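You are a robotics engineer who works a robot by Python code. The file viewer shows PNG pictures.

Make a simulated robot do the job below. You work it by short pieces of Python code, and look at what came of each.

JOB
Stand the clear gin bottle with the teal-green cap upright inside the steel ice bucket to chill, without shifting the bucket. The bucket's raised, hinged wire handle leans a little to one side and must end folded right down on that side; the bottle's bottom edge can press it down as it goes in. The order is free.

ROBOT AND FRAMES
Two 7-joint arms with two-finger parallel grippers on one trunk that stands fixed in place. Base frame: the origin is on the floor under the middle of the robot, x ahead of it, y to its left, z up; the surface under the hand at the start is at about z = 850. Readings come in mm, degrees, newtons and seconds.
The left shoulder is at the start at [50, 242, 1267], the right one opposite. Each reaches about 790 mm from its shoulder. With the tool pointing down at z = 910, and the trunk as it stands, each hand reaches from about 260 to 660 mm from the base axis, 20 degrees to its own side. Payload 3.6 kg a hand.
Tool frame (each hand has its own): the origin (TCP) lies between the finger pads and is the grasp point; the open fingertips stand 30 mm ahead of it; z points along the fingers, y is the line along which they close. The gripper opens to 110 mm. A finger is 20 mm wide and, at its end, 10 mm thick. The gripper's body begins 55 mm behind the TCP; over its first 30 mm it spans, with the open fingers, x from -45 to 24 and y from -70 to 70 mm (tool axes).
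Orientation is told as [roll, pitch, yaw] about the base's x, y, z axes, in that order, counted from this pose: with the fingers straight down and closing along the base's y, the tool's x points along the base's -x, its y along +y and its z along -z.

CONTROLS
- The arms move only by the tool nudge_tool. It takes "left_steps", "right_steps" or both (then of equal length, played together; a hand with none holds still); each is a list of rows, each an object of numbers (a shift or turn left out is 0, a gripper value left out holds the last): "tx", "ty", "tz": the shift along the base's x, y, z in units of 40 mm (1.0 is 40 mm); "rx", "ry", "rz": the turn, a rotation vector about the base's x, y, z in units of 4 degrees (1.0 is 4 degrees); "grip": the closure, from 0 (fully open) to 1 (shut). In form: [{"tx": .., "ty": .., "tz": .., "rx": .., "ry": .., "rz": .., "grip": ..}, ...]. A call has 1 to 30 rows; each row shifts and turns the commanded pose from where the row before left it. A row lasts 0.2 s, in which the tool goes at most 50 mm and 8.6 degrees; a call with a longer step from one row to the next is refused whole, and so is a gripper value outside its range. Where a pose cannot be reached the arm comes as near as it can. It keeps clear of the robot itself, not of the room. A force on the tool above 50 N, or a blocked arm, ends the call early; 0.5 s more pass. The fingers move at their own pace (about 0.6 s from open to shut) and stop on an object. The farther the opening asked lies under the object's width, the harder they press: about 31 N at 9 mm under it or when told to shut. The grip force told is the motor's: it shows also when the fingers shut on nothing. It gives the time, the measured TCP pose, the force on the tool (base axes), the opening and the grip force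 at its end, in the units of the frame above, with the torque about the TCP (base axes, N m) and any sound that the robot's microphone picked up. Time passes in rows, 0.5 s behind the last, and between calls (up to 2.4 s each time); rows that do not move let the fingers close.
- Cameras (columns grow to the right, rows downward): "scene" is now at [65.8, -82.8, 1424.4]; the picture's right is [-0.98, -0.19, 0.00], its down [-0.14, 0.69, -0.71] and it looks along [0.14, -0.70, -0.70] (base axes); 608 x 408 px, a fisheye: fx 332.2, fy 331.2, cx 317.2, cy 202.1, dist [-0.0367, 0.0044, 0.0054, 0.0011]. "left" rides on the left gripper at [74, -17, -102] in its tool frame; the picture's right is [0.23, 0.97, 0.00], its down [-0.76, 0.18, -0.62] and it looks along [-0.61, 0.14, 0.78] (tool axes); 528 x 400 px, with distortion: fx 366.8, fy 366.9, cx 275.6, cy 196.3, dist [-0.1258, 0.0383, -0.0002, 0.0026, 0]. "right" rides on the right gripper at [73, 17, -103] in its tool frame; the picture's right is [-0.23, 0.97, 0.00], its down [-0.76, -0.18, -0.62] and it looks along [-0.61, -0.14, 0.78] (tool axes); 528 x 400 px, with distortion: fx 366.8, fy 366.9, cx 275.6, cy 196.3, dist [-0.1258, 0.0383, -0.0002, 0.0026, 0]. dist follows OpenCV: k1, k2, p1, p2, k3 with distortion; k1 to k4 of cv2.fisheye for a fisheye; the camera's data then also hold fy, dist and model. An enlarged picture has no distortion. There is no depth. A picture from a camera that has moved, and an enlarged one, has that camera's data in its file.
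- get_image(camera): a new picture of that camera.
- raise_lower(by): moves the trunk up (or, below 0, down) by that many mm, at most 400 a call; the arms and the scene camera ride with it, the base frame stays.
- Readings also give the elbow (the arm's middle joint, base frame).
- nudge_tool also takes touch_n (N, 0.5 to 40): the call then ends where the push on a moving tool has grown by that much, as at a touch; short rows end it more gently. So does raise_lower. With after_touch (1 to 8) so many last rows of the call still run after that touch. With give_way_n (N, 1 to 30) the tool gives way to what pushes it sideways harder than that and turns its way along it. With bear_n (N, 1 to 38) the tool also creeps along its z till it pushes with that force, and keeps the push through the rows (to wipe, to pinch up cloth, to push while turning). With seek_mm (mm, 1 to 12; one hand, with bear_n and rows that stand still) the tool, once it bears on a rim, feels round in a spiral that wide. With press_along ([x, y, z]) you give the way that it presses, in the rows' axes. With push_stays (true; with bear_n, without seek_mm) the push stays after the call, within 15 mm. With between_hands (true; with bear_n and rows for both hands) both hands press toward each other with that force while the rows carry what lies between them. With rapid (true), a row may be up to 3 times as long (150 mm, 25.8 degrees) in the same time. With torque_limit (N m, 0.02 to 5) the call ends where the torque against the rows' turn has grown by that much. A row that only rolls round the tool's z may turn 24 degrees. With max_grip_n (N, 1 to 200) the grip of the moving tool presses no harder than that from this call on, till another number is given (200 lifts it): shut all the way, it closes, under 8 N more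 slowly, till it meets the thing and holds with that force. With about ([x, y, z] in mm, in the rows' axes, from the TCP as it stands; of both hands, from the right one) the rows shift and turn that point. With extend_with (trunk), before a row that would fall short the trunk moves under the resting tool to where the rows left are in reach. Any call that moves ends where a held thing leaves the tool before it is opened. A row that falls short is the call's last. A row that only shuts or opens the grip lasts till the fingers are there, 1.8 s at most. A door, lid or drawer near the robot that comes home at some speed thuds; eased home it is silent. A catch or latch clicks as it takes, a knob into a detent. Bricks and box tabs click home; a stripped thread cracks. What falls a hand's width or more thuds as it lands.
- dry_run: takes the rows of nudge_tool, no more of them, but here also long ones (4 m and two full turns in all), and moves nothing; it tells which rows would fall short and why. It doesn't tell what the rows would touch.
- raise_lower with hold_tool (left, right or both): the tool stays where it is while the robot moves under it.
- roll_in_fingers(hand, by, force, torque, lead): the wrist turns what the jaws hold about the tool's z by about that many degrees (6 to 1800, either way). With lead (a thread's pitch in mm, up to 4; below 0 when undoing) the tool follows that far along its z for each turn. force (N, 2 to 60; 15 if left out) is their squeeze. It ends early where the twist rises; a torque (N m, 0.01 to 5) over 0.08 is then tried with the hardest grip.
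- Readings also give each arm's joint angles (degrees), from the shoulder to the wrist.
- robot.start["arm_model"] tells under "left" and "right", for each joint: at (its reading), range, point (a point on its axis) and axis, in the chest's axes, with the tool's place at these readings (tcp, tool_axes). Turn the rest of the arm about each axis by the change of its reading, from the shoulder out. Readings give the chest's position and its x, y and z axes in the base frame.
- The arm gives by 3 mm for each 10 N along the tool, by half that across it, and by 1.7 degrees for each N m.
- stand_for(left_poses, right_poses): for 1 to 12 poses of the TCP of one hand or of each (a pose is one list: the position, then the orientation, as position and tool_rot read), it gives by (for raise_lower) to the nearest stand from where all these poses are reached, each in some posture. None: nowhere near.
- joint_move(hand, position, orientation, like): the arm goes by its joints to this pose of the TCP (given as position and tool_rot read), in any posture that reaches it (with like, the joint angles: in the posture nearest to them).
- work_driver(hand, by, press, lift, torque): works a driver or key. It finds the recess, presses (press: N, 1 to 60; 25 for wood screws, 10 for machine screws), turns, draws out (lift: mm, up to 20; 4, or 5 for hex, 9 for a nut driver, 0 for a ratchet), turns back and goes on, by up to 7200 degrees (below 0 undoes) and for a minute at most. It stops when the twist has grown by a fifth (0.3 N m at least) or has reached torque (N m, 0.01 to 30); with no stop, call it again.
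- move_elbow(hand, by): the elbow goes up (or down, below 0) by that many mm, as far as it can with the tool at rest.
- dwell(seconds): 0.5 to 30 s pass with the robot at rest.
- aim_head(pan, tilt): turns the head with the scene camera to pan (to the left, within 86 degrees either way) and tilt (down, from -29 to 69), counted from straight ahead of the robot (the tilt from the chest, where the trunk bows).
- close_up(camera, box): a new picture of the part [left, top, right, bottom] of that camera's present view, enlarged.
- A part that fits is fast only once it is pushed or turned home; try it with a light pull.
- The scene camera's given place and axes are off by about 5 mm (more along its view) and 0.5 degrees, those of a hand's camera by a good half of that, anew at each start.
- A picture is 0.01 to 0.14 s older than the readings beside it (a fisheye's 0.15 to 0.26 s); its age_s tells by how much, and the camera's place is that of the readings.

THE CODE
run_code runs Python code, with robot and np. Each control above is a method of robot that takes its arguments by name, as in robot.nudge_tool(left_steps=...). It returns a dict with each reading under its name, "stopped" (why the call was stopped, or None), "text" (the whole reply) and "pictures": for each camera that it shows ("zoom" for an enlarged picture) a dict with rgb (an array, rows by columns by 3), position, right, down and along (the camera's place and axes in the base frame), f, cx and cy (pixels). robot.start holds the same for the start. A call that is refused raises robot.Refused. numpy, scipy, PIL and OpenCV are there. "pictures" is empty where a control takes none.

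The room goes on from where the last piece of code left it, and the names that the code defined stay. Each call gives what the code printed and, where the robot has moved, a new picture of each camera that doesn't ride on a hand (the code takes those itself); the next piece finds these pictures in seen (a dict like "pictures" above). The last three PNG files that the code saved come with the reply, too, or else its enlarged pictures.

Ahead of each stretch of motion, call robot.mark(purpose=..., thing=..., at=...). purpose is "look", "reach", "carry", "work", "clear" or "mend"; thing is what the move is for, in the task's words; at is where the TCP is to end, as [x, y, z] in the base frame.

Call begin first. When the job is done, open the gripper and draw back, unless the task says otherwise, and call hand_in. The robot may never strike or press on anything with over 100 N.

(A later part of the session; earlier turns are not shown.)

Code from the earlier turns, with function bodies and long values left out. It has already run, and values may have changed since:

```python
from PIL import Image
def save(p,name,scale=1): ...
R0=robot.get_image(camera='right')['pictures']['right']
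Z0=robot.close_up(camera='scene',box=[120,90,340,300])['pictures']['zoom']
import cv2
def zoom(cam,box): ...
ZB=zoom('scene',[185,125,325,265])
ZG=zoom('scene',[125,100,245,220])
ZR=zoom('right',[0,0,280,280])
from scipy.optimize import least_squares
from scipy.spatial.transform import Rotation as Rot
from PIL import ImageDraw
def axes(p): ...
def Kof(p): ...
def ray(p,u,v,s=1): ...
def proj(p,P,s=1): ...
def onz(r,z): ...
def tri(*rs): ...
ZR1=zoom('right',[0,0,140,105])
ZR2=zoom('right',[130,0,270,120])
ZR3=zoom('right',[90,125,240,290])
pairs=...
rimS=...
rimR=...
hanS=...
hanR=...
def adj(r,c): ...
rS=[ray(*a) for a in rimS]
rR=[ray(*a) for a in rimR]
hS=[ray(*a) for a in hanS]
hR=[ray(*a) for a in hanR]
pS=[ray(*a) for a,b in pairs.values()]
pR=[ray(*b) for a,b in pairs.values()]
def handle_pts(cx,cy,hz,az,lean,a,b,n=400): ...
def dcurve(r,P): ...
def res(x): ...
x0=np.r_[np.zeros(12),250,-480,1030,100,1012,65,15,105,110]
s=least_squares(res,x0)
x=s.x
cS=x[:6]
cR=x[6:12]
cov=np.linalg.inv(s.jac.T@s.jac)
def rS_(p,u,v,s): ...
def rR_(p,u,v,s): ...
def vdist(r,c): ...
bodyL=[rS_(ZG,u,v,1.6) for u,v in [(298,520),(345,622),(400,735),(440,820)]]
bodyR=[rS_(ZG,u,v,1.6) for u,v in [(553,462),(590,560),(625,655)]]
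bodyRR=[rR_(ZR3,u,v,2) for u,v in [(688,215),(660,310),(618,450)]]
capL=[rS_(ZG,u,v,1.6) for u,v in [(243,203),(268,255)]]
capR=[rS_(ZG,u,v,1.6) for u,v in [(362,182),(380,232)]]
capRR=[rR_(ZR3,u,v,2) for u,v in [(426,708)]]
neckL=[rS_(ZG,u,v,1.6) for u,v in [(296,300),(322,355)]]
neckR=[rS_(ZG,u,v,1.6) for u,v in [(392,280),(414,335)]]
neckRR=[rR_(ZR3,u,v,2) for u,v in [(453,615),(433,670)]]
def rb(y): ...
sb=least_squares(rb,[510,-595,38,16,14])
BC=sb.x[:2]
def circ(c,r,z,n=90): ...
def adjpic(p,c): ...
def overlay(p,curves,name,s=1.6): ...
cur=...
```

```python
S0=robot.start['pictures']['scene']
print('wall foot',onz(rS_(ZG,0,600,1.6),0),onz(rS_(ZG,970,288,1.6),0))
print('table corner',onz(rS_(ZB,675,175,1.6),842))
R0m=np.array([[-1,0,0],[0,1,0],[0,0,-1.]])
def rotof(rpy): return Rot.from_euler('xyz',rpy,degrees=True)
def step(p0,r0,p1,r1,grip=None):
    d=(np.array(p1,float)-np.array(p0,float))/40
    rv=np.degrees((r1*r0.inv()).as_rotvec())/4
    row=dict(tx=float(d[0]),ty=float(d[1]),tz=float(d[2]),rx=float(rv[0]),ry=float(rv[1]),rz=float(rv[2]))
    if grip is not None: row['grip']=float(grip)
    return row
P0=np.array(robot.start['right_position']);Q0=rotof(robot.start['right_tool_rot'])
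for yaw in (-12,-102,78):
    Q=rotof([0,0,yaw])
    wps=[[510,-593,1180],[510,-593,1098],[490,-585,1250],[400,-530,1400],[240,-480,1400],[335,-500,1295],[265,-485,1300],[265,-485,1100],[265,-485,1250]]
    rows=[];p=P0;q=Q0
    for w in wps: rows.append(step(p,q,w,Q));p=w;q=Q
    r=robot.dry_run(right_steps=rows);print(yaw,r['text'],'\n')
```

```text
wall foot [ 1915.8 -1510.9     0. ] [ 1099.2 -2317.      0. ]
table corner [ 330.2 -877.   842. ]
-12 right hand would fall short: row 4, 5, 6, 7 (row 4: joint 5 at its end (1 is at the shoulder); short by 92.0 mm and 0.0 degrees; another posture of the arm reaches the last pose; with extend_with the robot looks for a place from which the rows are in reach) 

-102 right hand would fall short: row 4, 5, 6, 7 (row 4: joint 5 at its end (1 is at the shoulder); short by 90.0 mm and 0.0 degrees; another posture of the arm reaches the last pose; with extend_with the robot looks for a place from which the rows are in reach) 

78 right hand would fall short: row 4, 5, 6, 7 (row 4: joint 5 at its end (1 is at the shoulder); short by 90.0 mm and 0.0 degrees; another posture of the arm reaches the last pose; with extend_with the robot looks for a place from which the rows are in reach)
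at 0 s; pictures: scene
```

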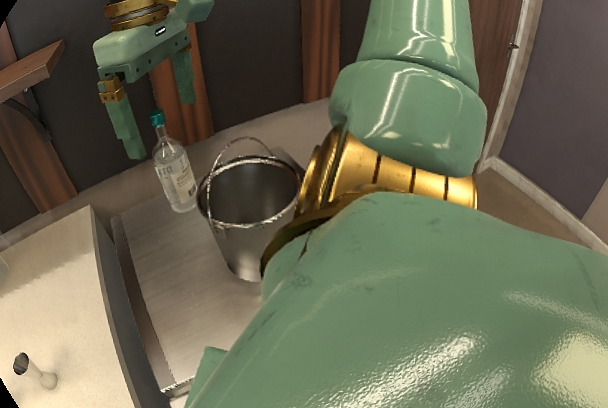

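```python
AM=robot.start['arm_model']['right']
def fk(qj,chest_p=robot.start['chest position'],chest_ax=robot.start['chest axes'],full=False):
    R=np.eye(3);t=np.zeros(3);pts=[]
    for i in range(7):
        a=np.array(AM['axis'][i]);pt=np.array(AM['point'][i])
        pts.append(R@pt+t)
        Ri=Rot.from_rotvec(a/np.linalg.norm(a)*np.radians(qj[i]-AM['at'][i])).as_matrix()
        t=R@(pt-Ri@pt)+t;R=R@Ri
    C=np.array(chest_ax).T
    P=C@(R@np.array(AM['tcp'])+t)+chest_p
    T=C@R@np.array(AM['tool_axes']).T
    if full: return P,T,np.array(pts)@C.T+chest_p
    return P,T
np.set_printoptions(precision=2)
print(fk(AM['at'],full=True))
lo,hi=np.array(AM['range']).T
def ik(P,rpy,q0,dz=0,w=0.02):
    T=rotof(rpy).as_matrix()@R0m
    cp=np.array(robot.start['chest position'])+[0,0,dz]
    def f(q):
        p,t=fk(q,cp)
        return np.r_[p-P,np.degrees(Rot.from_matrix(t@T.T).as_rotvec())*3,w*(q-q0)]
    s=least_squares(f,np.clip(q0,lo+.6,hi-.6),bounds=(lo+.5,hi-.5))
    return s.x,np.linalg.norm(s.fun[:6]),fk(s.x,cp,full=True)[2][3]
np.set_printoptions(precision=1)
for dz in (0,100,150,200):
    q=np.array(AM['at']);print('dz',dz)
    for w in wps:
        q,e,el=ik(np.array(w,float),[0,0,-12],q,dz);print(w,q,round(e,1),el)
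print(robot.stand_for(right_poses=[w+[0,0,-12] for w in wps])['text'])
print(robot.stand_for(right_poses=[w+[0,0,-102] for w in wps])['text'])
```

```text
(array([ 301.47, -368.  , 1267.59]), array([[-1., -0.,  0.],
       [-0.,  1., -0.],
       [-0., -0., -1.]]), array([[  50.46, -173.7 , 1268.52],
       [  50.46, -241.8 , 1268.5 ],
       [  36.02, -309.51, 1331.43],
       [  30.6 , -467.04, 1485.4 ],
       [ 125.14, -447.25, 1490.24],
       [ 301.2 , -367.94, 1457.58],
       [ 301.26, -367.93, 1402.58]]))
dz 0
[510, -593, 1180] [ -53.3  132.4   30.4   37.4  163.5 -106.    23.2] 0.1 [ 251.5 -462.4 1363.8]
[510, -593, 1098] [-59.9 129.5  30.2  43.7 157.8 -91.6  18.9] 0.0 [ 250.6 -473.4 1335.4]
[490, -585, 1250] [ -43.9  131.3   33.5   40.3  163.5 -118.1   32. ] 0.0 [ 230.2 -465.6 1394.1]
[400, -530, 1400] [ -10.5  124.3   35.2   69.3  163.5 -137.5   62.5] 29.7 [ 123.5 -490.2 1444.9]
[240, -480, 1400] [  40.   140.6  -12.7  109.7  163.5 -112.9   50.5] 55.0 [ -62.7 -444.9 1478.6]
[335, -500, 1295] [  15.   124.9   -2.5   97.2  163.5 -115.2   54.7] 0.0 [  47.8 -498.4 1448.2]
[265, -485, 1300] [  35.6  131.1  -18.3  111.9  163.5 -111.6   53.4] 8.2 [ -27.1 -482.9 1453. ]
[265, -485, 1100] [ 39.4 117.9 -47.5 126.  127.3 -82.3  50.5] 0.0 [  -5.4 -527.5 1384.4]
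[265, -485, 1250] [  33.9  132.3  -25.6  116.3  157.8 -100.1   46.7] 0.0 [ -24.  -481.1 1456.6]
dz 100
[510, -593, 1180] [-60.2 131.6  22.1  44.  163.5 -86.3  14.7] 0.1 [ 257.1 -467.7 1435.1]
[510, -593, 1098] [-65.5 132.5  15.   50.1 163.5 -67.3   7.8] 10.8 [ 263.6 -466.7 1414.9]
[490, -585, 1250] [-44.1 130.8  14.8  53.5 163.5 -91.7  20.3] 0.0 [ 226.7 -473.1 1485.1]
[400, -530, 1400] [  -7.4  124.7   14.2   77.6  163.5 -118.9   50. ] 0.0 [ 116.7 -494.3 1541.8]
[240, -480, 1400] [  40.8  135.5  -23.2  116.5  163.5 -109.    50.5] 11.2 [ -53.8 -468.7 1557.7]
[335, -500, 1295] [ 17.5 117.9 -14.  107.7 146.4 -98.9  51.7] 0.0 [  47.4 -520.9 1510.9]
[265, -485, 1300] [ 36.4 127.3 -32.1 121.1 148.  -94.2  48.2] 0.0 [ -21.1 -499.3 1532. ]
[265, -485, 1100] [ 29.7 109.6 -55.3 124.  107.5 -66.   51. ] 0.0 [  31.  -543.7 1450. ]
[265, -485, 1250] [ 34.2 125.4 -38.4 124.4 138.2 -83.7  46.1] 0.0 [ -11.1 -506.5 1524.5]
dz 150
[510, -593, 1180] [  69.7   52.8  -41.9   42.6   99.9 -119.1   34. ] 0.1 [ 244.6 -478.5 1351.6]
[510, -593, 1098] [  65.2   47.9  -43.8   32.    92.5 -102.9   21.5] 0.0 [ 255.7 -459.8 1326.1]
[490, -585, 1250] [  76.1   61.   -49.8   55.6  116.2 -130.7   48.3] 0.0 [ 218.3 -503.8 1381.4]
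[400, -530, 1400] [ 116.4   76.7  -84.4   84.3  163.  -159.8   90.9] 0.0 [ 142.4 -538.7 1458.1]
[240, -480, 1400] [  59.1  115.7  -31.3  120.4  163.5 -130.2   74.8] 0.1 [ -33.8 -529.4 1509.8]
[335, -500, 1295] [  54.    96.3  -40.1  110.6  138.  -120.    69.5] 0.0 [  53.3 -554.  1445.6]
[265, -485, 1300] [  61.9  111.8  -51.4  124.4  138.8 -108.8   63.5] 0.0 [ -19.2 -539.9 1485.4]
[265, -485, 1100] [ 49.8 101.4 -78.  120.5  98.6 -68.3  53.8] 0.0 [  31.2 -553.3 1446.5]
[265, -485, 1250] [ 51.3 113.7 -54.2 126.  127.3 -91.2  55.5] 0.0 [ -12.9 -537.  1502.4]
dz 200
[510, -593, 1180] [  66.5   50.8  -44.3   37.9   96.4 -108.9   27. ] 0.1 [ 247.9 -470.7 1386. ]
[510, -593, 1098] [ 68.9  39.7 -49.2  11.4  89.3 -89.    6.3] 2.1 [ 287.5 -423.9 1374.6]
[490, -585, 1250] [  72.    61.8  -54.8   55.5  112.7 -118.2   41.4] 0.0 [ 212.5 -505.3 1418.7]
[400, -530, 1400] [  94.1   79.7  -66.6   89.1  149.6 -148.    81.4] 0.0 [ 132.9 -543.9 1479.1]
[240, -480, 1400] [  94.1  107.9  -63.8  125.4  161.8 -142.9   88.5] 0.0 [ -20.3 -546.7 1482.3]
[335, -500, 1295] [  86.4   95.3  -79.1  112.   128.4 -112.4   65.5] 0.0 [  51.  -555.1 1474. ]
[265, -485, 1300] [  87.1  108.1  -79.7  126.   129.7 -110.9   66.2] 0.0 [ -17.7 -547.3 1483.1]
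[265, -485, 1100] [  70.8   95.9 -104.5  115.5   91.   -64.    53.9] 0.0 [  44.  -555.  1463.4]
[265, -485, 1250] [ 74.8 107.9 -80.4 125.9 117.6 -94.2  58.9] 0.0 [ -12.  -547.6 1496.5]
by: None
by: None
at 0 s; pictures: scene
```

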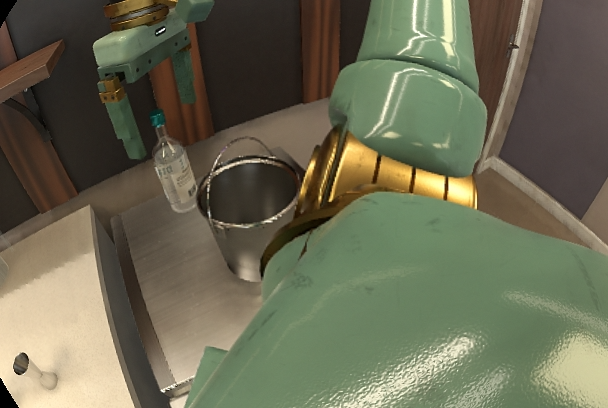

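```python
for yaw in (-12,-102):
    for w in wps:
        print(yaw,w,robot.stand_for(right_poses=[w+[0,0,yaw]])['text'])
    print(robot.stand_for(right_poses=[w+[0,0,yaw] for w in wps[3:]])['text'])
for dz in (150,200,250,300):
  for yaw in (-12,-102):
    Q=rotof([0,0,yaw])
    ws=[[510,-593,1180],[510,-593,1098]]+[[a,b,c-dz] for a,b,c in wps[3:]]
    rows=[];p=P0;q=Q0
    for w in ws: rows.append(step(p,q,w,Q));p=w;q=Q
    r=robot.dry_run(right_steps=rows);print(dz,yaw,r['text'])
print(r.keys())
```

```text
-12 [510, -593, 1180] by: None
-12 [510, -593, 1098] by: -100.0
-12 [490, -585, 1250] by: None
-12 [400, -530, 1400] by: 300.0
-12 [240, -480, 1400] by: 0.0
-12 [335, -500, 1295] by: 0.0
-12 [265, -485, 1300] by: 0.0
-12 [265, -485, 1100] by: 0.0
-12 [265, -485, 1250] by: 0.0
by: 200.0
-102 [510, -593, 1180] by: None
-102 [510, -593, 1098] by: -100.0
-102 [490, -585, 1250] by: None
-102 [400, -530, 1400] by: 300.0
-102 [240, -480, 1400] by: 0.0
-102 [335, -500, 1295] by: 0.0
-102 [265, -485, 1300] by: 0.0
-102 [265, -485, 1100] by: 0.0
-102 [265, -485, 1250] by: 0.0
by: 200.0
150 -12 every row is in reach
150 -102 every row is in reach
200 -12 every row is in reach
200 -102 every row is in reach
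250 -12 every row is in reach
250 -102 every row is in reach
300 -12 every row is in reach
300 -102 every row is in reach
dict_keys(['stopped', 'text', 'every row is in reach', 'pictures'])
at 0 s; pictures: scene
```

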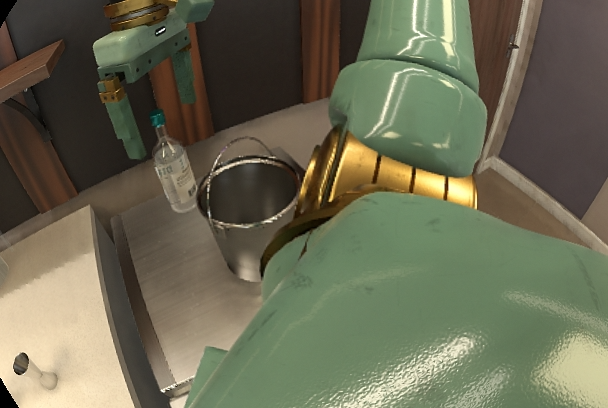

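```python
def ori(phi,tau,top=False):
    return rotof([0,tau,phi+180]) if top else rotof([0,-tau,phi])
def test(tau,ph0,ph1,top=False,dzg=0):
    Qa=ori(ph0,tau,top);Qb=ori(ph1,tau,top);Qm=ori((ph0+ph1)/2,tau,top)
    za=Qa.apply([0,0,-1]);zb=Qb.apply([0,0,-1])
    G=np.array([510,-593,1100.+dzg]);E=np.array([265,-485,1102.+dzg])
    seq=[(G-90*za,Qa),(G,Qa),([490,-585,1250+dzg],Qa),([400,-530,1400+dzg],Qm),([240,-480,1400+dzg],Qb),([335,-500,1295+dzg],Qb),([265,-485,1300+dzg],Qb),(E,Qb),(E-130*zb,Qb)]
    rows=[];p=P0;q=Q0
    for w,Q in seq: rows.append(step(p,q,w,Q));p=w;q=Q
    return robot.dry_run(right_steps=rows)['text']
for tau in (20,30,40,50):
    for ph0,ph1 in ((-12,-12),(-35,-35),(-45,-75),(-55,-100)):
        print(tau,ph0,ph1,test(tau,ph0,ph1)[:170])
```

```text
20 -12 -12 right hand would fall short: row 5 (row 5: joint 5 at its end (1 is at the shoulder); short by 53.0 mm and 0.0 degrees; another posture of the arm reaches the last pose; 
20 -35 -35 right hand would fall short: row 5 (row 5: joint 5 at its end (1 is at the shoulder); short by 11.0 mm and 1.0 degrees; another posture of the arm reaches the last pose; 
20 -45 -75 right hand would fall short: row 5 (row 5: joint 2, 5 at its end (1 is at the shoulder); short by 21.0 mm and 2.0 degrees; another posture of the arm reaches the last pos
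20 -55 -100 right hand would fall short: row 5 (row 5: joint 5 at its end (1 is at the shoulder); short by 83.0 mm and 12.0 degrees; another posture of the arm reaches the last pose;
30 -12 -12 every row is in reach
30 -35 -35 right hand would fall short: row 8, 9 (row 8: joint 4 at its end (1 is at the shoulder); short by 63.0 mm and 0.0 degrees; the last pose is in reach with the trunk moved 
30 -45 -75 right hand would fall short: row 9 (row 9: joint 4 at its end (1 is at the shoulder); short by 126.0 mm and 0.0 degrees; the last pose is in reach with the trunk moved by
30 -55 -100 right hand would fall short: row 5 (row 5: joint 2, 5 at its end (1 is at the shoulder); short by 10.0 mm and 1.0 degrees; another posture of the arm reaches the last pos
40 -12 -12 right hand would fall short: row 8, 9 (row 8: joint 4 at its end (1 is at the shoulder); short by 49.0 mm and 0.0 degrees; the last pose is in reach with the trunk moved 
40 -35 -35 right hand would fall short: row 8, 9 (row 8: joint 4 at its end (1 is at the shoulder); short by 144.0 mm and 0.0 degrees; the last pose is in reach with the trunk moved
40 -45 -75 right hand would fall short: row 8, 9 (row 8: joint 4 at its end (1 is at the shoulder); short by 117.0 mm and 0.0 degrees; the last pose is in reach with the trunk moved
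40 -55 -100 right hand would fall short: row 8, 9 (row 8: joint 2, 7 at its end (1 is at the shoulder); short by 26.0 mm and 0.0 degrees; another posture of the arm reaches the last 
50 -12 -12 right hand would fall short: row 8, 9 (row 8: joint 4 at its end (1 is at the shoulder); short by 125.0 mm and 0.0 degrees; the last pose is in reach with the trunk moved
50 -35 -35 right hand would fall short: row 5, 8, 9 (row 5: joint 6 at its end (1 is at the shoulder); short by 71.0 mm and 0.0 degrees; the last pose is in reach with the trunk mov
50 -45 -75 right hand would fall short: row 8, 9 (row 8: joint 4 at its end (1 is at the shoulder); short by 173.0 mm and 0.0 degrees; the last pose is in reach with the trunk moved
50 -55 -100 right hand would fall short: row 8, 9 (row 8: joint 2, 7 at its end (1 is at the shoulder); short by 121.0 mm and 0.0 degrees; another posture of the arm reaches the last
at 0 s; pictures: scene
```

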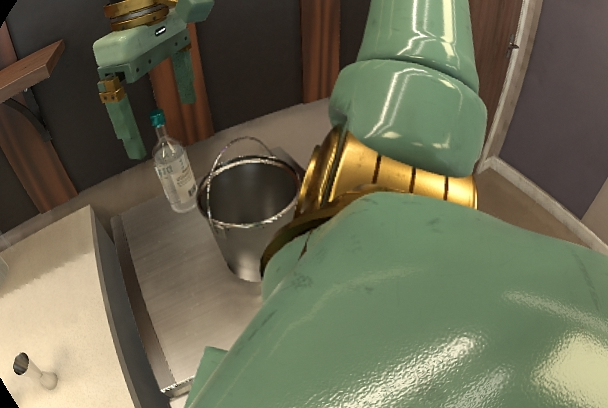

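```python
for tau in (25,30,35,40,45):
    for ph0,ph1 in ((-12,-12),(0,0),(-10,12),(-10,25),(-10,45)):
        print(tau,ph0,ph1,[test(tau,ph0,ph1,dzg=d).replace('right hand would fall short: ','').replace('(1 is at the shoulder)','')[:66] for d in (-25,0,15)])
```

```text
25 -12 -12 ['every row is in reach', 'every row is in reach', 'row 5 (row 5: joint 5 at its end ; short by 26.0 mm and 0.0 degree']
25 0 0 ['every row is in reach', 'row 5 (row 5: joint 5 at its end ; short by 38.0 mm and 0.0 degree', 'row 5 (row 5: joint 5 at its end ; short by 62.0 mm and 0.0 degree']
25 -10 12 ['row 5 (row 5: joint 5 at its end ; short by 36.0 mm and 3.0 degree', 'row 5 (row 5: joint 5 at its end ; short by 66.0 mm and 5.0 degree', 'row 5, 6 (row 5: joint 5 at its end ; short by 85.0 mm and 6.0 deg']
25 -10 25 ['row 5, 6 (row 5: joint 5 at its end ; short by 70.0 mm and 7.0 deg', 'row 5, 6 (row 5: joint 5 at its end ; short by 95.0 mm and 11.0 de', 'row 5, 6 (row 5: joint 5 at its end ; short by 114.0 mm and 12.0 d']
25 -10 45 ['row 5, 6 (row 5: joint 5 at its end ; short by 114.0 mm and 19.0 d', 'row 5, 6, 7 (row 5: joint 5 at its end ; short by 136.0 mm and 23.', 'row 5, 6, 7 (row 5: joint 5 at its end ; short by 150.0 mm and 25.']
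30 -12 -12 ['row 9 (row 9: joint 4 at its end ; short by 84.0 mm and 0.0 degree', 'every row is in reach', 'every row is in reach']
30 0 0 ['every row is in reach', 'every row is in reach', 'row 5 (row 5: joint 5 at its end ; short by 21.0 mm and 0.0 degree']
30 -10 12 ['row 5 (row 5: joint 5 at its end ; short by 12.0 mm and 1.0 degree', 'row 5 (row 5: joint 5 at its end ; short by 37.0 mm and 3.0 degree', 'row 5 (row 5: joint 5 at its end ; short by 53.0 mm and 4.0 degree']
30 -10 25 ['row 5 (row 5: joint 5 at its end ; short by 52.0 mm and 5.0 degree', 'row 5, 6 (row 5: joint 5 at its end ; short by 74.0 mm and 7.0 deg', 'row 5, 6 (row 5: joint 5 at its end ; short by 88.0 mm and 9.0 deg']
30 -10 45 ['row 5, 6 (row 5: joint 5 at its end ; short by 100.0 mm and 17.0 d', 'row 5, 6, 7 (row 5: joint 5 at its end ; short by 118.0 mm and 20.', 'row 5, 6, 7 (row 5: joint 5 at its end ; short by 130.0 mm and 22.']
35 -12 -12 ['row 9 (row 9: joint 4 at its end ; short by 114.0 mm and 0.0 degre', 'row 5, 6, 9 (row 5: joint 5, 6 at its end ; short by 90.0 mm and 0', 'row 5, 6, 9 (row 5: joint 5, 6 at its end ; short by 100.0 mm and ']
35 0 0 ['every row is in reach', 'row 5, 6 (row 5: joint 5 at its end ; short by 82.0 mm and 0.0 deg', 'row 5, 6 (row 5: joint 1, 5 at its end ; short by 84.0 mm and 0.0 ']
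35 -10 12 ['every row is in reach', 'row 5, 6 (row 5: joint 5 at its end ; short by 89.0 mm and 6.0 deg', 'row 5, 6 (row 5: joint 1, 5 at its end ; short by 87.0 mm and 6.0 ']
35 -10 25 ['row 5 (row 5: joint 5 at its end ; short by 32.0 mm and 4.0 degree', 'row 5, 6 (row 5: joint 5 at its end ; short by 100.0 mm and 11.0 d', 'row 5, 6 (row 5: joint 1, 5 at its end ; short by 96.0 mm and 10.0']
35 -10 45 ['row 5, 6, 7 (row 5: joint 5 at its end ; short by 109.0 mm and 18.', 'row 5, 6, 7 (row 5: joint 5 at its end ; short by 121.0 mm and 20.', 'row 5, 6, 7, 8 (row 5: joint 5 at its end ; short by 122.0 mm and ']
40 -12 -12 ['row 8, 9 (row 8: joint 4 at its end ; short by 75.0 mm and 0.0 deg', 'row 8, 9 (row 8: joint 4 at its end ; short by 49.0 mm and 0.0 deg', 'row 5, 6, 8, 9 (row 5: joint 5, 6 at its end ; short by 71.0 mm an']
40 0 0 ['every row is in reach', 'every row is in reach', 'row 5, 6 (row 5: joint 5 at its end ; short by 70.0 mm and 0.0 deg']
40 -10 12 ['every row is in reach', 'every row is in reach', 'row 5, 6 (row 5: joint 5 at its end ; short by 73.0 mm and 5.0 deg']
40 -10 25 ['row 5 (row 5: joint 5 at its end ; short by 21.0 mm and 2.0 degree', 'row 5 (row 5: joint 5 at its end ; short by 38.0 mm and 4.0 degree', 'row 5, 6 (row 5: joint 5 at its end ; short by 83.0 mm and 8.0 deg']
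40 -10 45 ['row 5, 6, 7 (row 5: joint 5 at its end ; short by 79.0 mm and 13.0', 'row 5, 6, 7 (row 5: joint 5 at its end ; short by 104.0 mm and 17.', 'row 5, 6, 7, 9 (row 5: joint 5 at its end ; short by 112.0 mm and ']
45 -12 -12 ['row 8, 9 (row 8: joint 4 at its end ; short by 121.0 mm and 0.0 de', 'row 8, 9 (row 8: joint 4 at its end ; short by 101.0 mm and 0.0 de', 'row 8, 9 (row 8: joint 4 at its end ; short by 85.0 mm and 0.0 deg']
45 0 0 ['row 9 (row 9: joint 2, 4 at its end ; short by 73.0 mm and 0.0 deg', 'row 9 (row 9: joint 2, 4 at its end ; short by 71.0 mm and 0.0 deg', 'every row is in reach']
45 -10 12 ['row 9 (row 9: joint 2 at its end ; short by 55.0 mm and 0.0 degree', 'every row is in reach', 'every row is in reach']
45 -10 25 ['row 5 (row 5: joint 5 at its end ; short by 10.0 mm and 1.0 degree', 'row 5 (row 5: joint 5 at its end ; short by 22.0 mm and 2.0 degree', 'row 5 (row 5: joint 5 at its end ; short by 31.0 mm and 4.0 degree']
45 -10 45 ['row 5, 6, 7 (row 5: joint 5 at its end ; short by 70.0 mm and 12.0', 'row 5, 6, 7, 9 (row 5: joint 5 at its end ; short by 82.0 mm and 1', 'row 5, 6, 7, 9 (row 5: joint 5 at its end ; short by 97.0 mm and 1']
at 0 s; pictures: scene
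```

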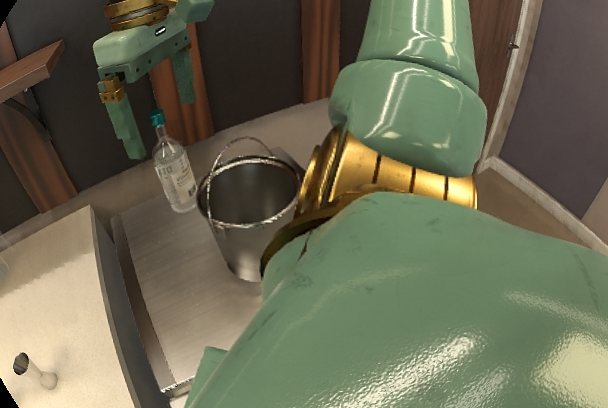

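```python
from scipy.spatial.transform import Slerp
from scipy.interpolate import splprep,splev
def bez(ctrl,n=400):
    t=np.linspace(0,1,n)[:,None,None];P=np.array(ctrl,float)[None].repeat(n,0)
    while P.shape[1]>1: P=(1-t)*P[:,:-1]+t*P[:,1:]
    return P[:,0]
def rows_along(path,qa,qb,n,grip=None,ease=True):
    path=np.array(path,float);L=np.r_[0,np.cumsum(np.linalg.norm(np.diff(path,axis=0),axis=1))]
    u=np.linspace(0,1,n+1)
    if ease: u=(1-np.cos(np.pi*u))/2
    pts=np.c_[[np.interp(u*L[-1],L,path[:,k]) for k in range(3)]].T
    qs=Slerp([0,1],Rot.concatenate([qa,qb]))(np.clip(u,0,1))
    return [step(pts[i],qs[i],pts[i+1],qs[i+1],None if grip is None else grip[0]+(grip[1]-grip[0])*u[i+1]) for i in range(n)]
def show(r):
    print({k:r[k] for k in r if k.startswith('right_') or k in('stopped','time_s','chest position') or 'sound' in k})
QG=ori(-12,30);ZA=QG.apply([0,0,-1])
G=np.array([512,-595,1103.]);PRE=G-75*ZA
rows=rows_along(bez([P0,PRE-90*ZA,PRE]),Q0,QG,12,grip=(0,0.3))
rest=[];p=PRE
for w in [G,[490,-585,1250],[400,-530,1395],[240,-480,1395],[240,-480,1365],[335,-500,1325],[335,-500,1295],[265,-485,1300],[265,-485,1102],[235,-478,1160],[250,-470,1250]]:
    rest.append(step(p,QG,w,QG));p=w
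d=robot.dry_run(right_steps=rows+rest);print(d['text'])
if 'every row' in d['text']:
    robot.mark(purpose='reach',thing='gin bottle',at=G.tolist())
    r=robot.nudge_tool(right_steps=rows);print(r['text'])
    R1=robot.get_image(camera='right')['pictures']['right'];save(R1,'r1.png',2)
    Z1=zoom('right',[180,0,380,150]);save(Z1,'z1.png',2)
```

```text
every row is in reach
time_s: 3.2
left_position: [410.9, -28.6, 1357.9]
left_tool_rot: [0.0, 0.1, 0.1]
left_ft_force: [0.6, 0.0, -0.8]
left_moment: [0.05, -0.01, 0.03]
left_opening: 110.2
left_finger_force: 0.1
left_joint angles: [138.0, 1.4, -98.3, 67.6, -91.1, 124.9, -156.8]
left_elbow: [281.5, 219.4, 1475.6]
right_position: [475.0, -587.3, 1167.0]
right_tool_rot: [0.1, -30.2, -12.2]
right_ft_force: [-0.5, -0.1, 0.0]
right_moment: [-0.02, 0.0, -0.02]
right_opening: 76.2
right_finger_force: 0.1
right_joint angles: [-5.5, 103.7, 7.6, 89.3, 114.4, -68.1, 34.4]
right_elbow: [92.2, -541.9, 1336.9]
right joints allow a turn about the tool's z of: [180.0, -210.0]
trunk travel left (down, up): [-382.0, 381.0]
chest position: [31.0, -0.5, 1270.0]
chest axes: [[0.9964, 0.0, -0.0844], [0.0, 1.0, 0.0003], [0.0844, -0.0003, 0.9964]]
head pan, tilt: [-78.9, 44.6]
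at 3 s; pictures: scene, r1.png, z1.png
```

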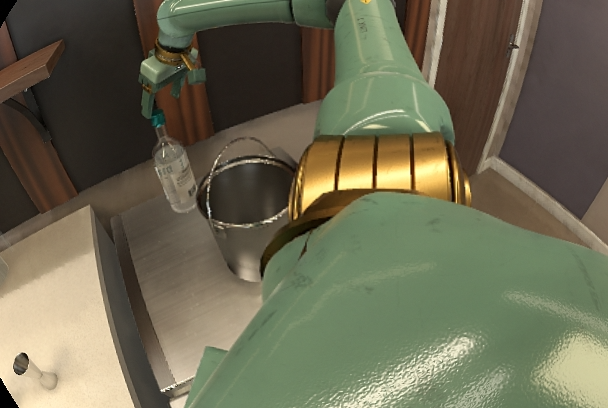

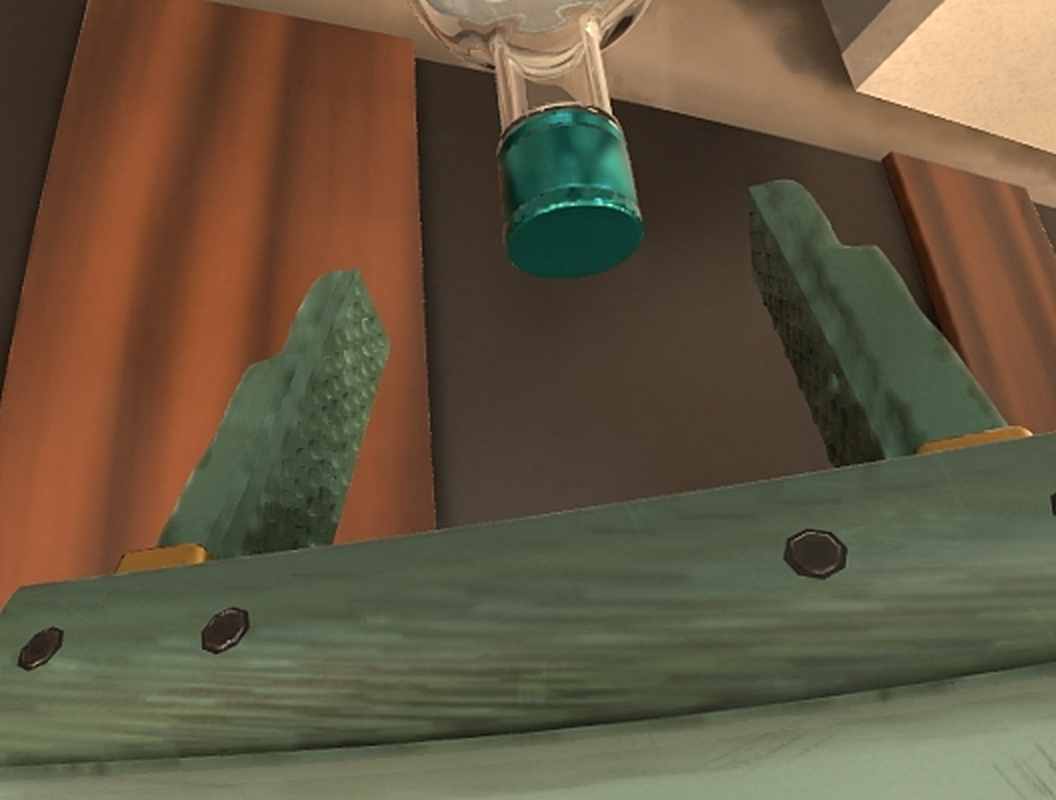

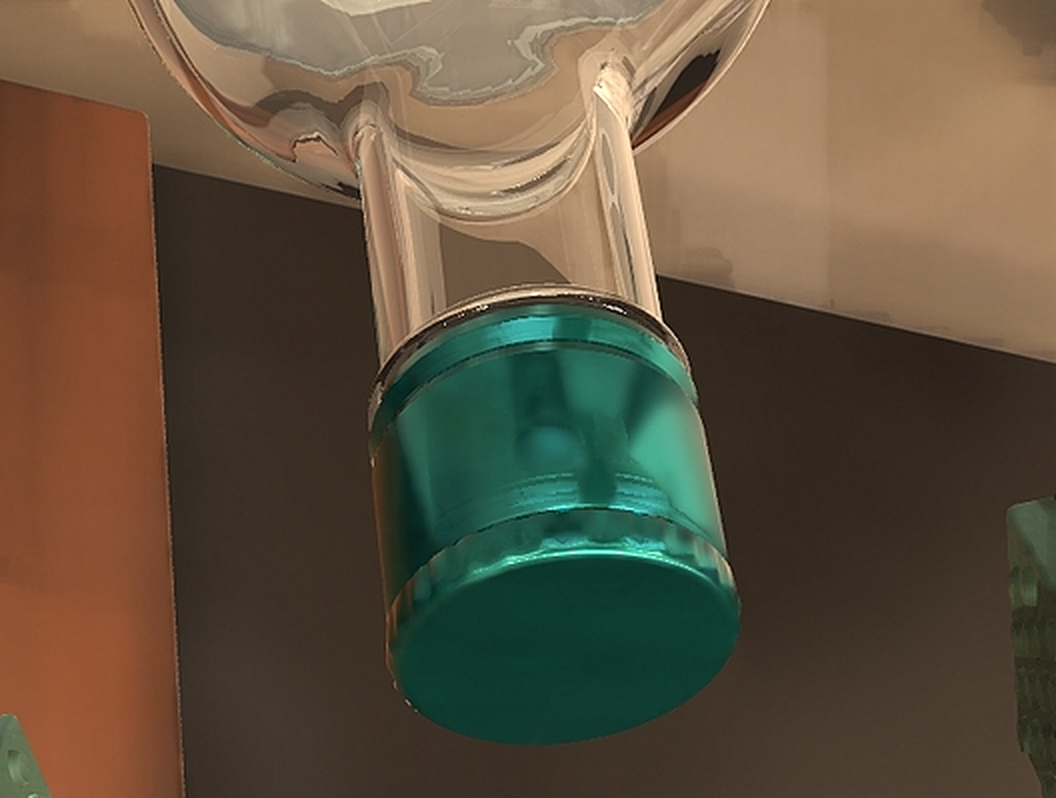

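```python
rPRE=r
print(tri(rS_(ZG,296,172,1.6),ray(Z1,566,646,2)))
print(tri(ray(ZG,296,172,1.6),ray(Z1,566,646,2)))
a=ray(Z1,388,660,2)[1];b=ray(Z1,741,600,2)[1];ang=np.arccos(a@b);print('dist for r16.5',16.5/np.sin(ang/2))
o,dd=ray(Z1,566,640,2);print(o,o+dd*16.5/np.sin(ang/2))
def toolT(r): return rotof(r['right_tool_rot']).as_matrix()@R0m
def tips(r):
    T=toolT(r);P=np.array(r['right_position']);h=r['right_opening']/2;out=[]
    for sg in(-1,1):
        out.append(np.array([[10,sg*h,-20],[10,sg*h,30],[-10,sg*h,30],[-10,sg*h,-20],[-10,sg*h,30],[-10,sg*(h+10),30],[10,sg*(h+10),30],[10,sg*h,30]])@T.T+P)
    return out
ZS1=zoom('scene',[125,45,225,145])
overlay(adjpic(ZS1,cS),tips(r)+[circ(BC,16.5,1116)],'o1.png')
overlay(R1,tips(r)+[circ(BC,16.5,1116),circ(BC,16.5,1089)],'o2.png',2)
overlay(adjpic(ZG,cS),tips(robot.start),'o3.png')
```

```text
(array([ 507.6, -589.5, 1120.4]), [0.28043684468457164, 0.2804368446846804])
(array([ 520.3, -593. , 1114.4]), [1.9343414218924948, 1.9343414218923443])
dist for r16.5 174.95029365204783
[ 365.8 -545.6 1217.9] [ 505.4 -588.6 1121.6]
at 3 s; pictures: o1.png, o2.png, o3.png
```

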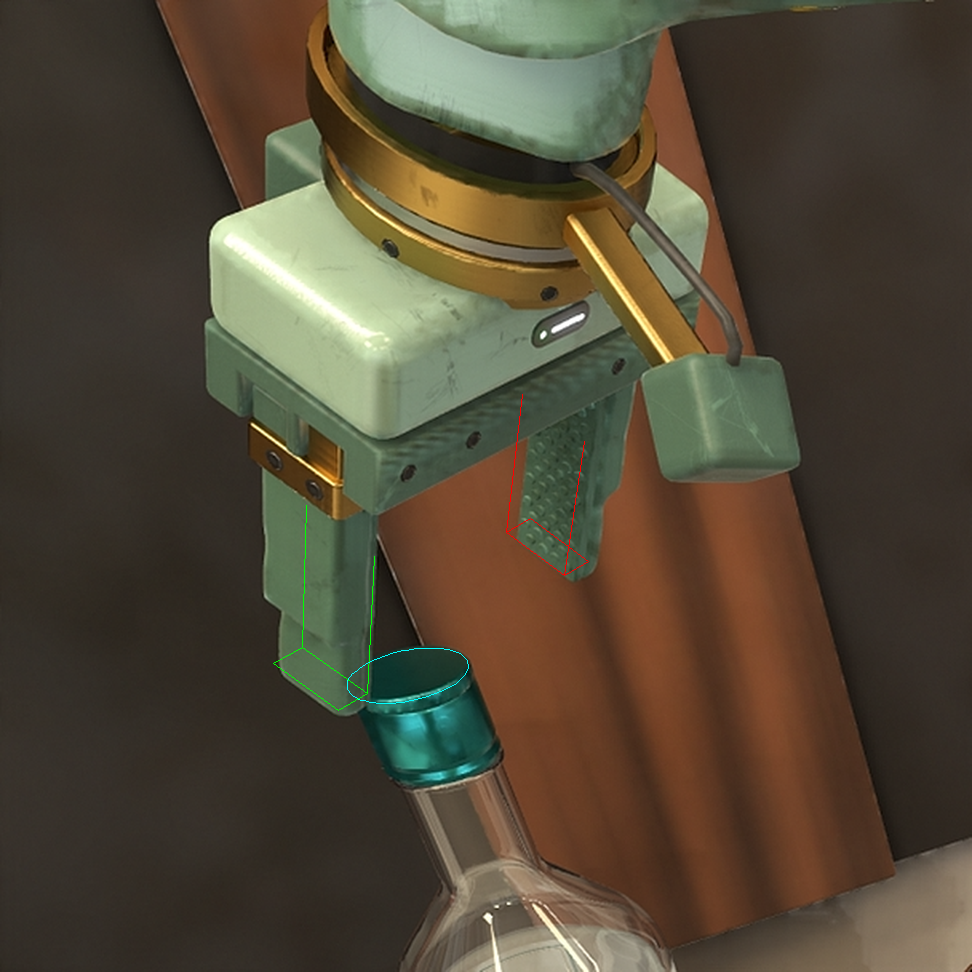

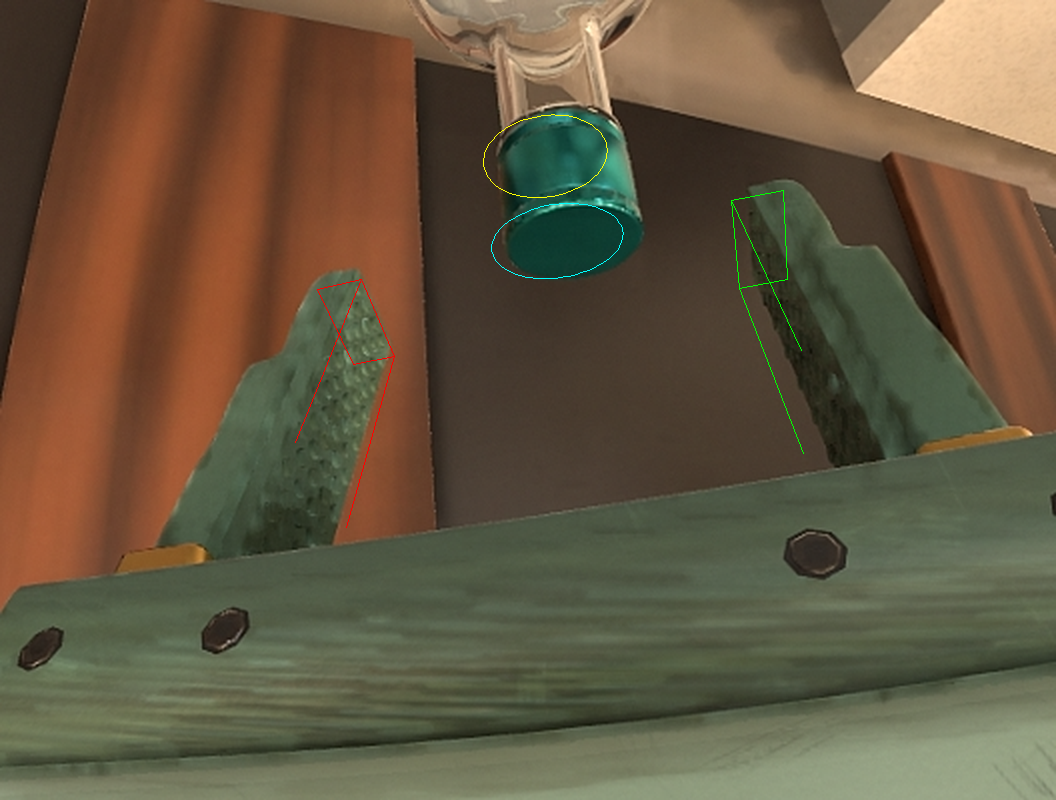

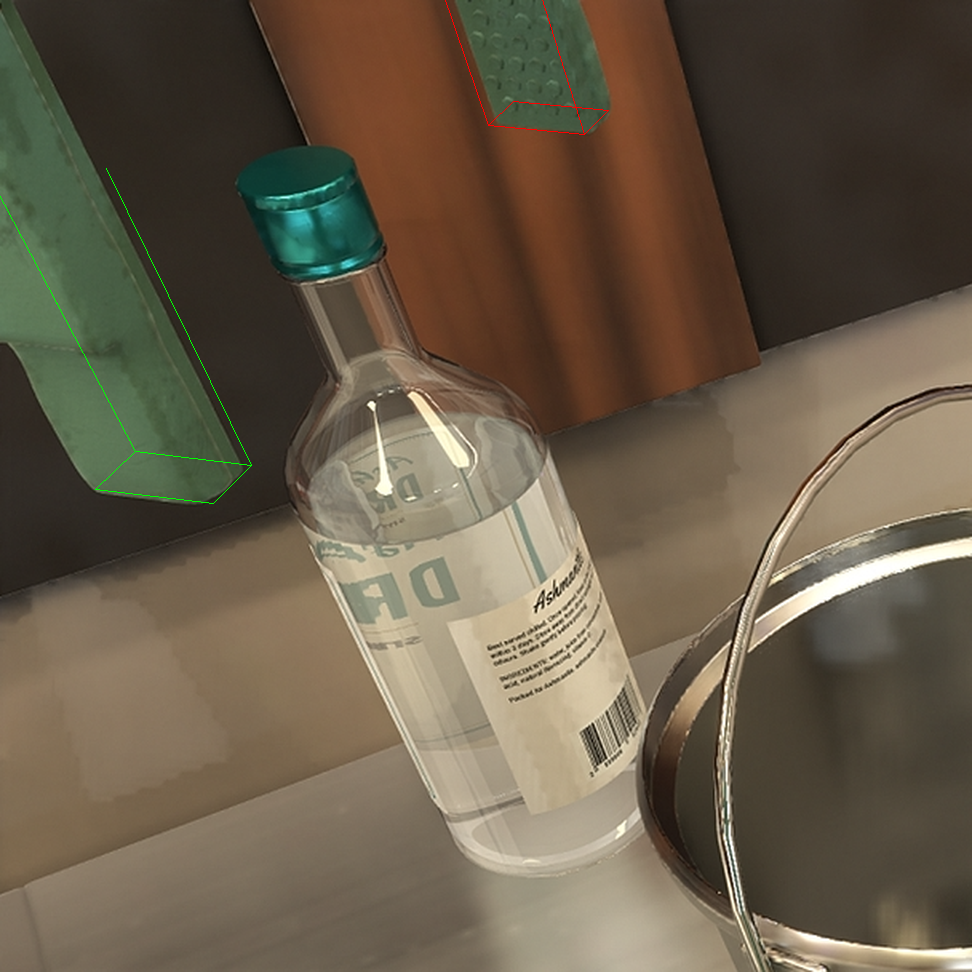

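```python
r0=robot.start
def tipmid(r,loc=(0,0,30)): return np.array(loc,float)@toolT(r).T+np.array(r['right_position'])
print(proj(R0,tipmid(r0,(10,-55,30)),2),proj(R0,tipmid(r0,(10,55,30)),2),proj(R0,tipmid(r0,(-10,-55,30)),2),proj(R0,tipmid(r0,(-10,55,30)),2))
print(proj(R1,tipmid(rPRE,(10,-38.1,30)),2),proj(R1,tipmid(rPRE,(10,38.1,30)),2),proj(R1,tipmid(rPRE,(-10,-38.1,30)),2),proj(R1,tipmid(rPRE,(-10,38.1,30)),2))
tipobs=[(r0,ray(R0,284,287,2),(10,-1)),(r0,ray(R0,838,173,2),(10,1)),(r0,ray(R0,319,354,2),(-10,-1)),(r0,ray(R0,837,256,2),(-10,1)),
        (rPRE,ray(R1,358,269,2),(10,-1)),(rPRE,ray(R1,748,186,2),(10,1)),(rPRE,ray(R1,391,343,2),(-10,-1)),(rPRE,ray(R1,752,270,2),(-10,1))]
scobs=[]
for loc in((0,60,30),(0,-60,30)):
    P=tipmid(r0,loc);uv=proj(adjpic(ZG,cS),P,1.6)[0]+([-3,0] if loc[1]>0 else [4,0]);scobs.append((P,ray(ZG,*uv,1.6)))
P=tipmid(rPRE);uv=proj(adjpic(ZS1,cS),P,1.6)[0]+[7,4];scobs.append((P,ray(ZS1,*uv,1.6)))
def cw(r,c): T=toolT(r);return np.r_[T@c[:3],T@c[3:]]
def perp(r,P): o,d=r;v=P-o;return v-(v@d)*d
cap1=[ray(Z1,u,v,2) for u,v in[(372,490),(381,585),(706,430),(723,525)]];neck1=[ray(Z1,u,v,2) for u,v in[(364,230),(377,350),(639,185),(659,295)]]
top1=ray(Z1,566,644,2);topS=ray(ZG,296,172,1.6)
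def res2(y):
    cS=y[:6];cH=y[6:12];c0=cw(r0,cH);c1=cw(rPRE,cH)
    out=list(res(np.r_[cS,c0,y[12:21]]))
    c=y[21:23];rb_,rc,rn,zt,pad=y[23:28]
    for r,ry,(a,sg) in tipobs: out+=list(perp(adj(ry,cw(r,cH)),tipmid(r,(a,sg*(r['right_opening']/2+pad),30)))/1.0)
    for P,ry in scobs: out+=list(perp(adj(ry,cS),P)/1.0)
    for L,cc,rad,sg in((bodyL+bodyR,cS,rb_,.7),(bodyRR,c0,rb_,.7),(capL+capR,cS,rc,.7),(capRR,c0,rc,.7),(neckL+neckR,cS,rn,.7),(neckRR,c0,rn,.7)):
        old=x[:6] if cc is cS else x[6:12]
        for ry in L:
            raw=(ry[0]-old[:3],Rot.from_rotvec(np.radians(old[3:])).inv().apply(ry[1]))
            out.append((abs(vdist(adj(raw,cc),c)[0])-rad)/sg)
    for L,rad in((cap1,rc),(neck1,rn)):
        for ry in L: out.append((abs(vdist(adj(ry,c1),c)[0])-rad)/.3)
    T=np.r_[c,zt];out+=list(perp(adj(top1,c1),T)/.7)+list(perp(adj(topS,cS),T)/1)
    return np.array(out)
s2=least_squares(res2,np.r_[x[:6],np.zeros(6),x[12:],508,-590,42,16.5,14,1120,1]);y=s2.x
print(y,s2.cost);print(np.sqrt(np.diag(np.linalg.inv(s2.jac.T@s2.jac))))
cS2=y[:6];cH=y[6:12];BC=y[21:23]
for k,a,b in zip(pairs,pS,pR): print(k,tri(adj(a,cS2),adj(b,cw(r0,cH)))[0])
```

```text
[[296.4 295.8]] [[830.6 181.3]] [[333.9 369.6]] [[831.7 271.2]]
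[[361.2 279.8]] [[731.5 200.8]] [[394.9 356. ]] [[739.9 288.4]]
[  -2.    -5.5   -2.6   -0.    -0.2   -0.3   -3.5   -1.1    0.5    0.
    0.1   -0.4  267.4 -487.  1035.3   95.4 1021.    78.    16.5  101.9
   98.5  509.1 -590.4   41.3   16.4   14.3 1122.1    1.2] 18.818641588445253
[1.9 2.2 2.1 0.1 0.1 0.1 0.7 0.5 1.4 0.2 0.1 0.1 1.  1.4 2.3 0.8 2.5 0.4
 0.5 1.  1.7 1.5 0.7 0.3 0.2 0.2 1.2 0.6]
lab_tl [ 493.  -555.7  977. ]
lab_bl [ 493.  -556.4  885.4]
bar [ 472.7 -572.3  915.5]
dig [ 474.6 -572.3  893.5]
tab [ 695.5 -516.7  846.4]
hinge [ 288.5 -387.7 1020.8]
at 3 s; pictures: none, as the robot has not moved
```

```python
G=np.array([509.3,-590.6,1107.])
robot.mark(purpose='reach',thing='gin bottle',at=G.tolist())
rows=rows_along(bez([PRE,G-35*ZA,G]),QG,QG,5,grip=(0.3,0.5))+[dict(grip=1.0)]
r=robot.nudge_tool(right_steps=rows);show(r);rG=r
R2=robot.get_image(camera='right')['pictures']['right'];save(R2,'r2.png',2)
ZS2=zoom('scene',[125,100,245,220])
overlay(adjpic(ZS2,cS2),tips(r)+[circ(BC,16.4,1122),circ(BC,41.3,853),circ(BC,37,848)],'o1.png')
```

```text
{'stopped': None, 'time_s': 5.6, 'right_position': [509.6, -591.6, 1107.6], 'right_tool_rot': [0.2, -29.9, -12.0], 'right_ft_force': [1.5, -1.3, 2.4], 'right_moment': [0.05, -0.03, 0.04], 'right_opening': 33.6, 'right_finger_force': 31.1, 'right_joint angles': [-30.2, 110.0, 16.7, 81.4, 116.9, -51.4, 26.4], 'right_elbow': [137.8, -536.8, 1345.8], 'chest position': [31.1, -0.3, 1270.0]}
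at 6 s; pictures: scene, r2.png, o1.png
```

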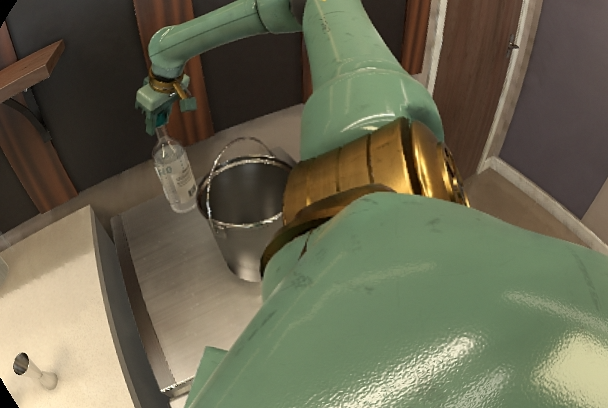

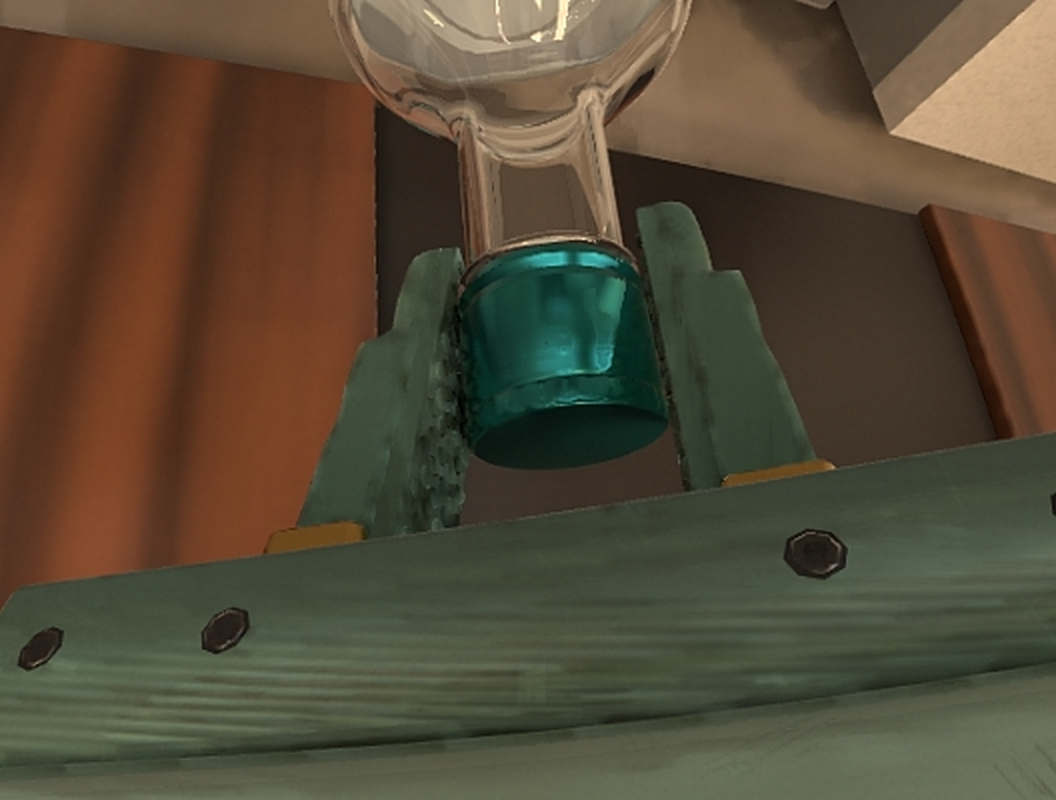

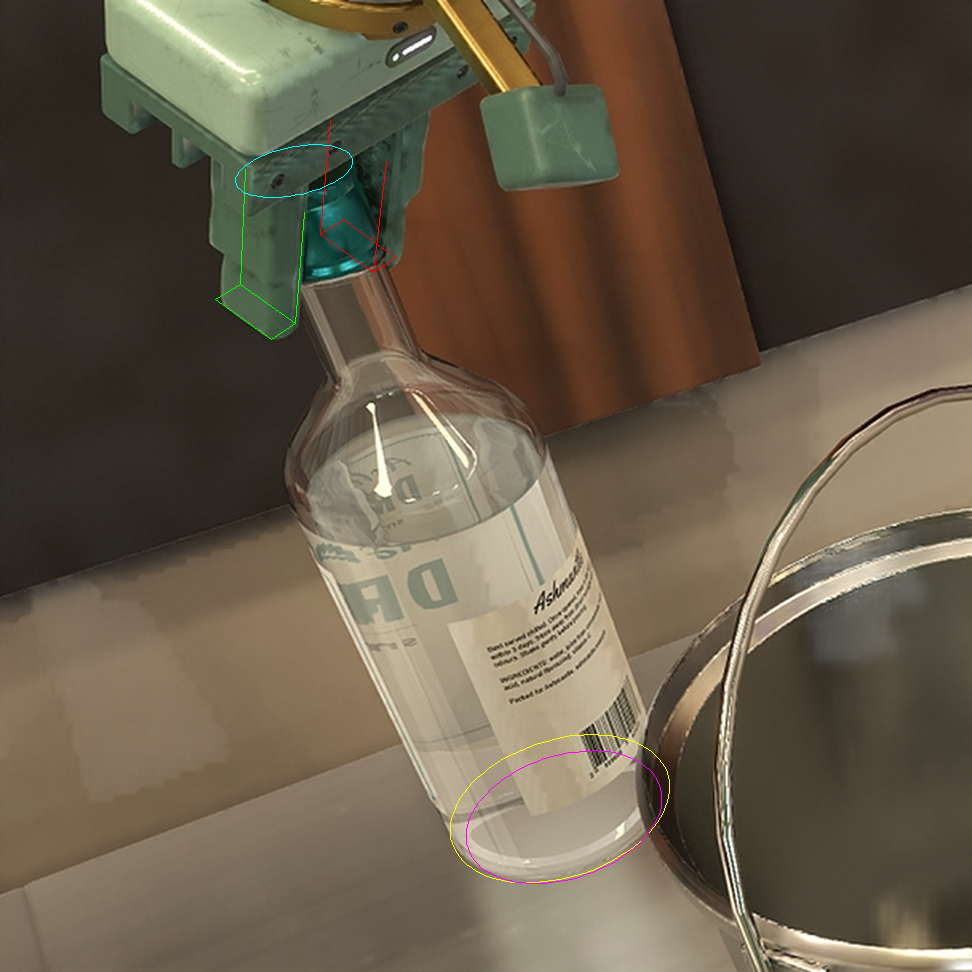

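```python
C=np.array([y[12],y[13],0.]);AZ=y[17];AX=np.array([np.cos(np.radians(AZ)),np.sin(np.radians(AZ)),0]);NN=np.array([AX[1],-AX[0],0])
LB=257.5
def at(s,zb,t=0): return C+NN*s+AX*t+np.array([0,0,zb+LB])
OVER=at(-27,1140)
robot.mark(purpose='carry',thing='gin bottle',at=OVER.tolist())
UP=G+np.array([-2,1,60.])
r=robot.nudge_tool(right_steps=rows_along([G,UP],QG,QG,5));show(r);rUP=r
R3=robot.get_image(camera='right')['pictures']['right'];save(R3,'r3.png',2)
def bottle(r):
    P=np.array(r['right_position']);R=rotof(r['right_tool_rot'])*rotof(rG['right_tool_rot']).inv()
    return [R.apply(c-np.array(rG['right_position']))+P for c in (circ(BC,16.4,1122),circ(BC,41.3,1005),circ(BC,41.3,855),circ(BC,37,850))]
ZS3=zoom('scene',[115,85,245,215])
overlay(adjpic(ZS3,cS2),bottle(r),'o1.png')
```

```text
{'stopped': None, 'time_s': 7.7, 'right_position': [506.9, -590.5, 1167.0], 'right_tool_rot': [0.2, -29.6, -12.2], 'right_ft_force': [-0.5, 0.3, -12.5], 'right_moment': [-0.03, 0.04, -0.01], 'right_opening': 33.6, 'right_finger_force': 30.6, 'right_joint angles': [-20.9, 111.2, 15.8, 81.3, 121.6, -61.7, 28.4], 'right_elbow': [132.1, -530.2, 1361.9], 'chest position': [30.7, -2.4, 1268.8]}
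at 8 s; pictures: scene, r3.png, o1.png
```

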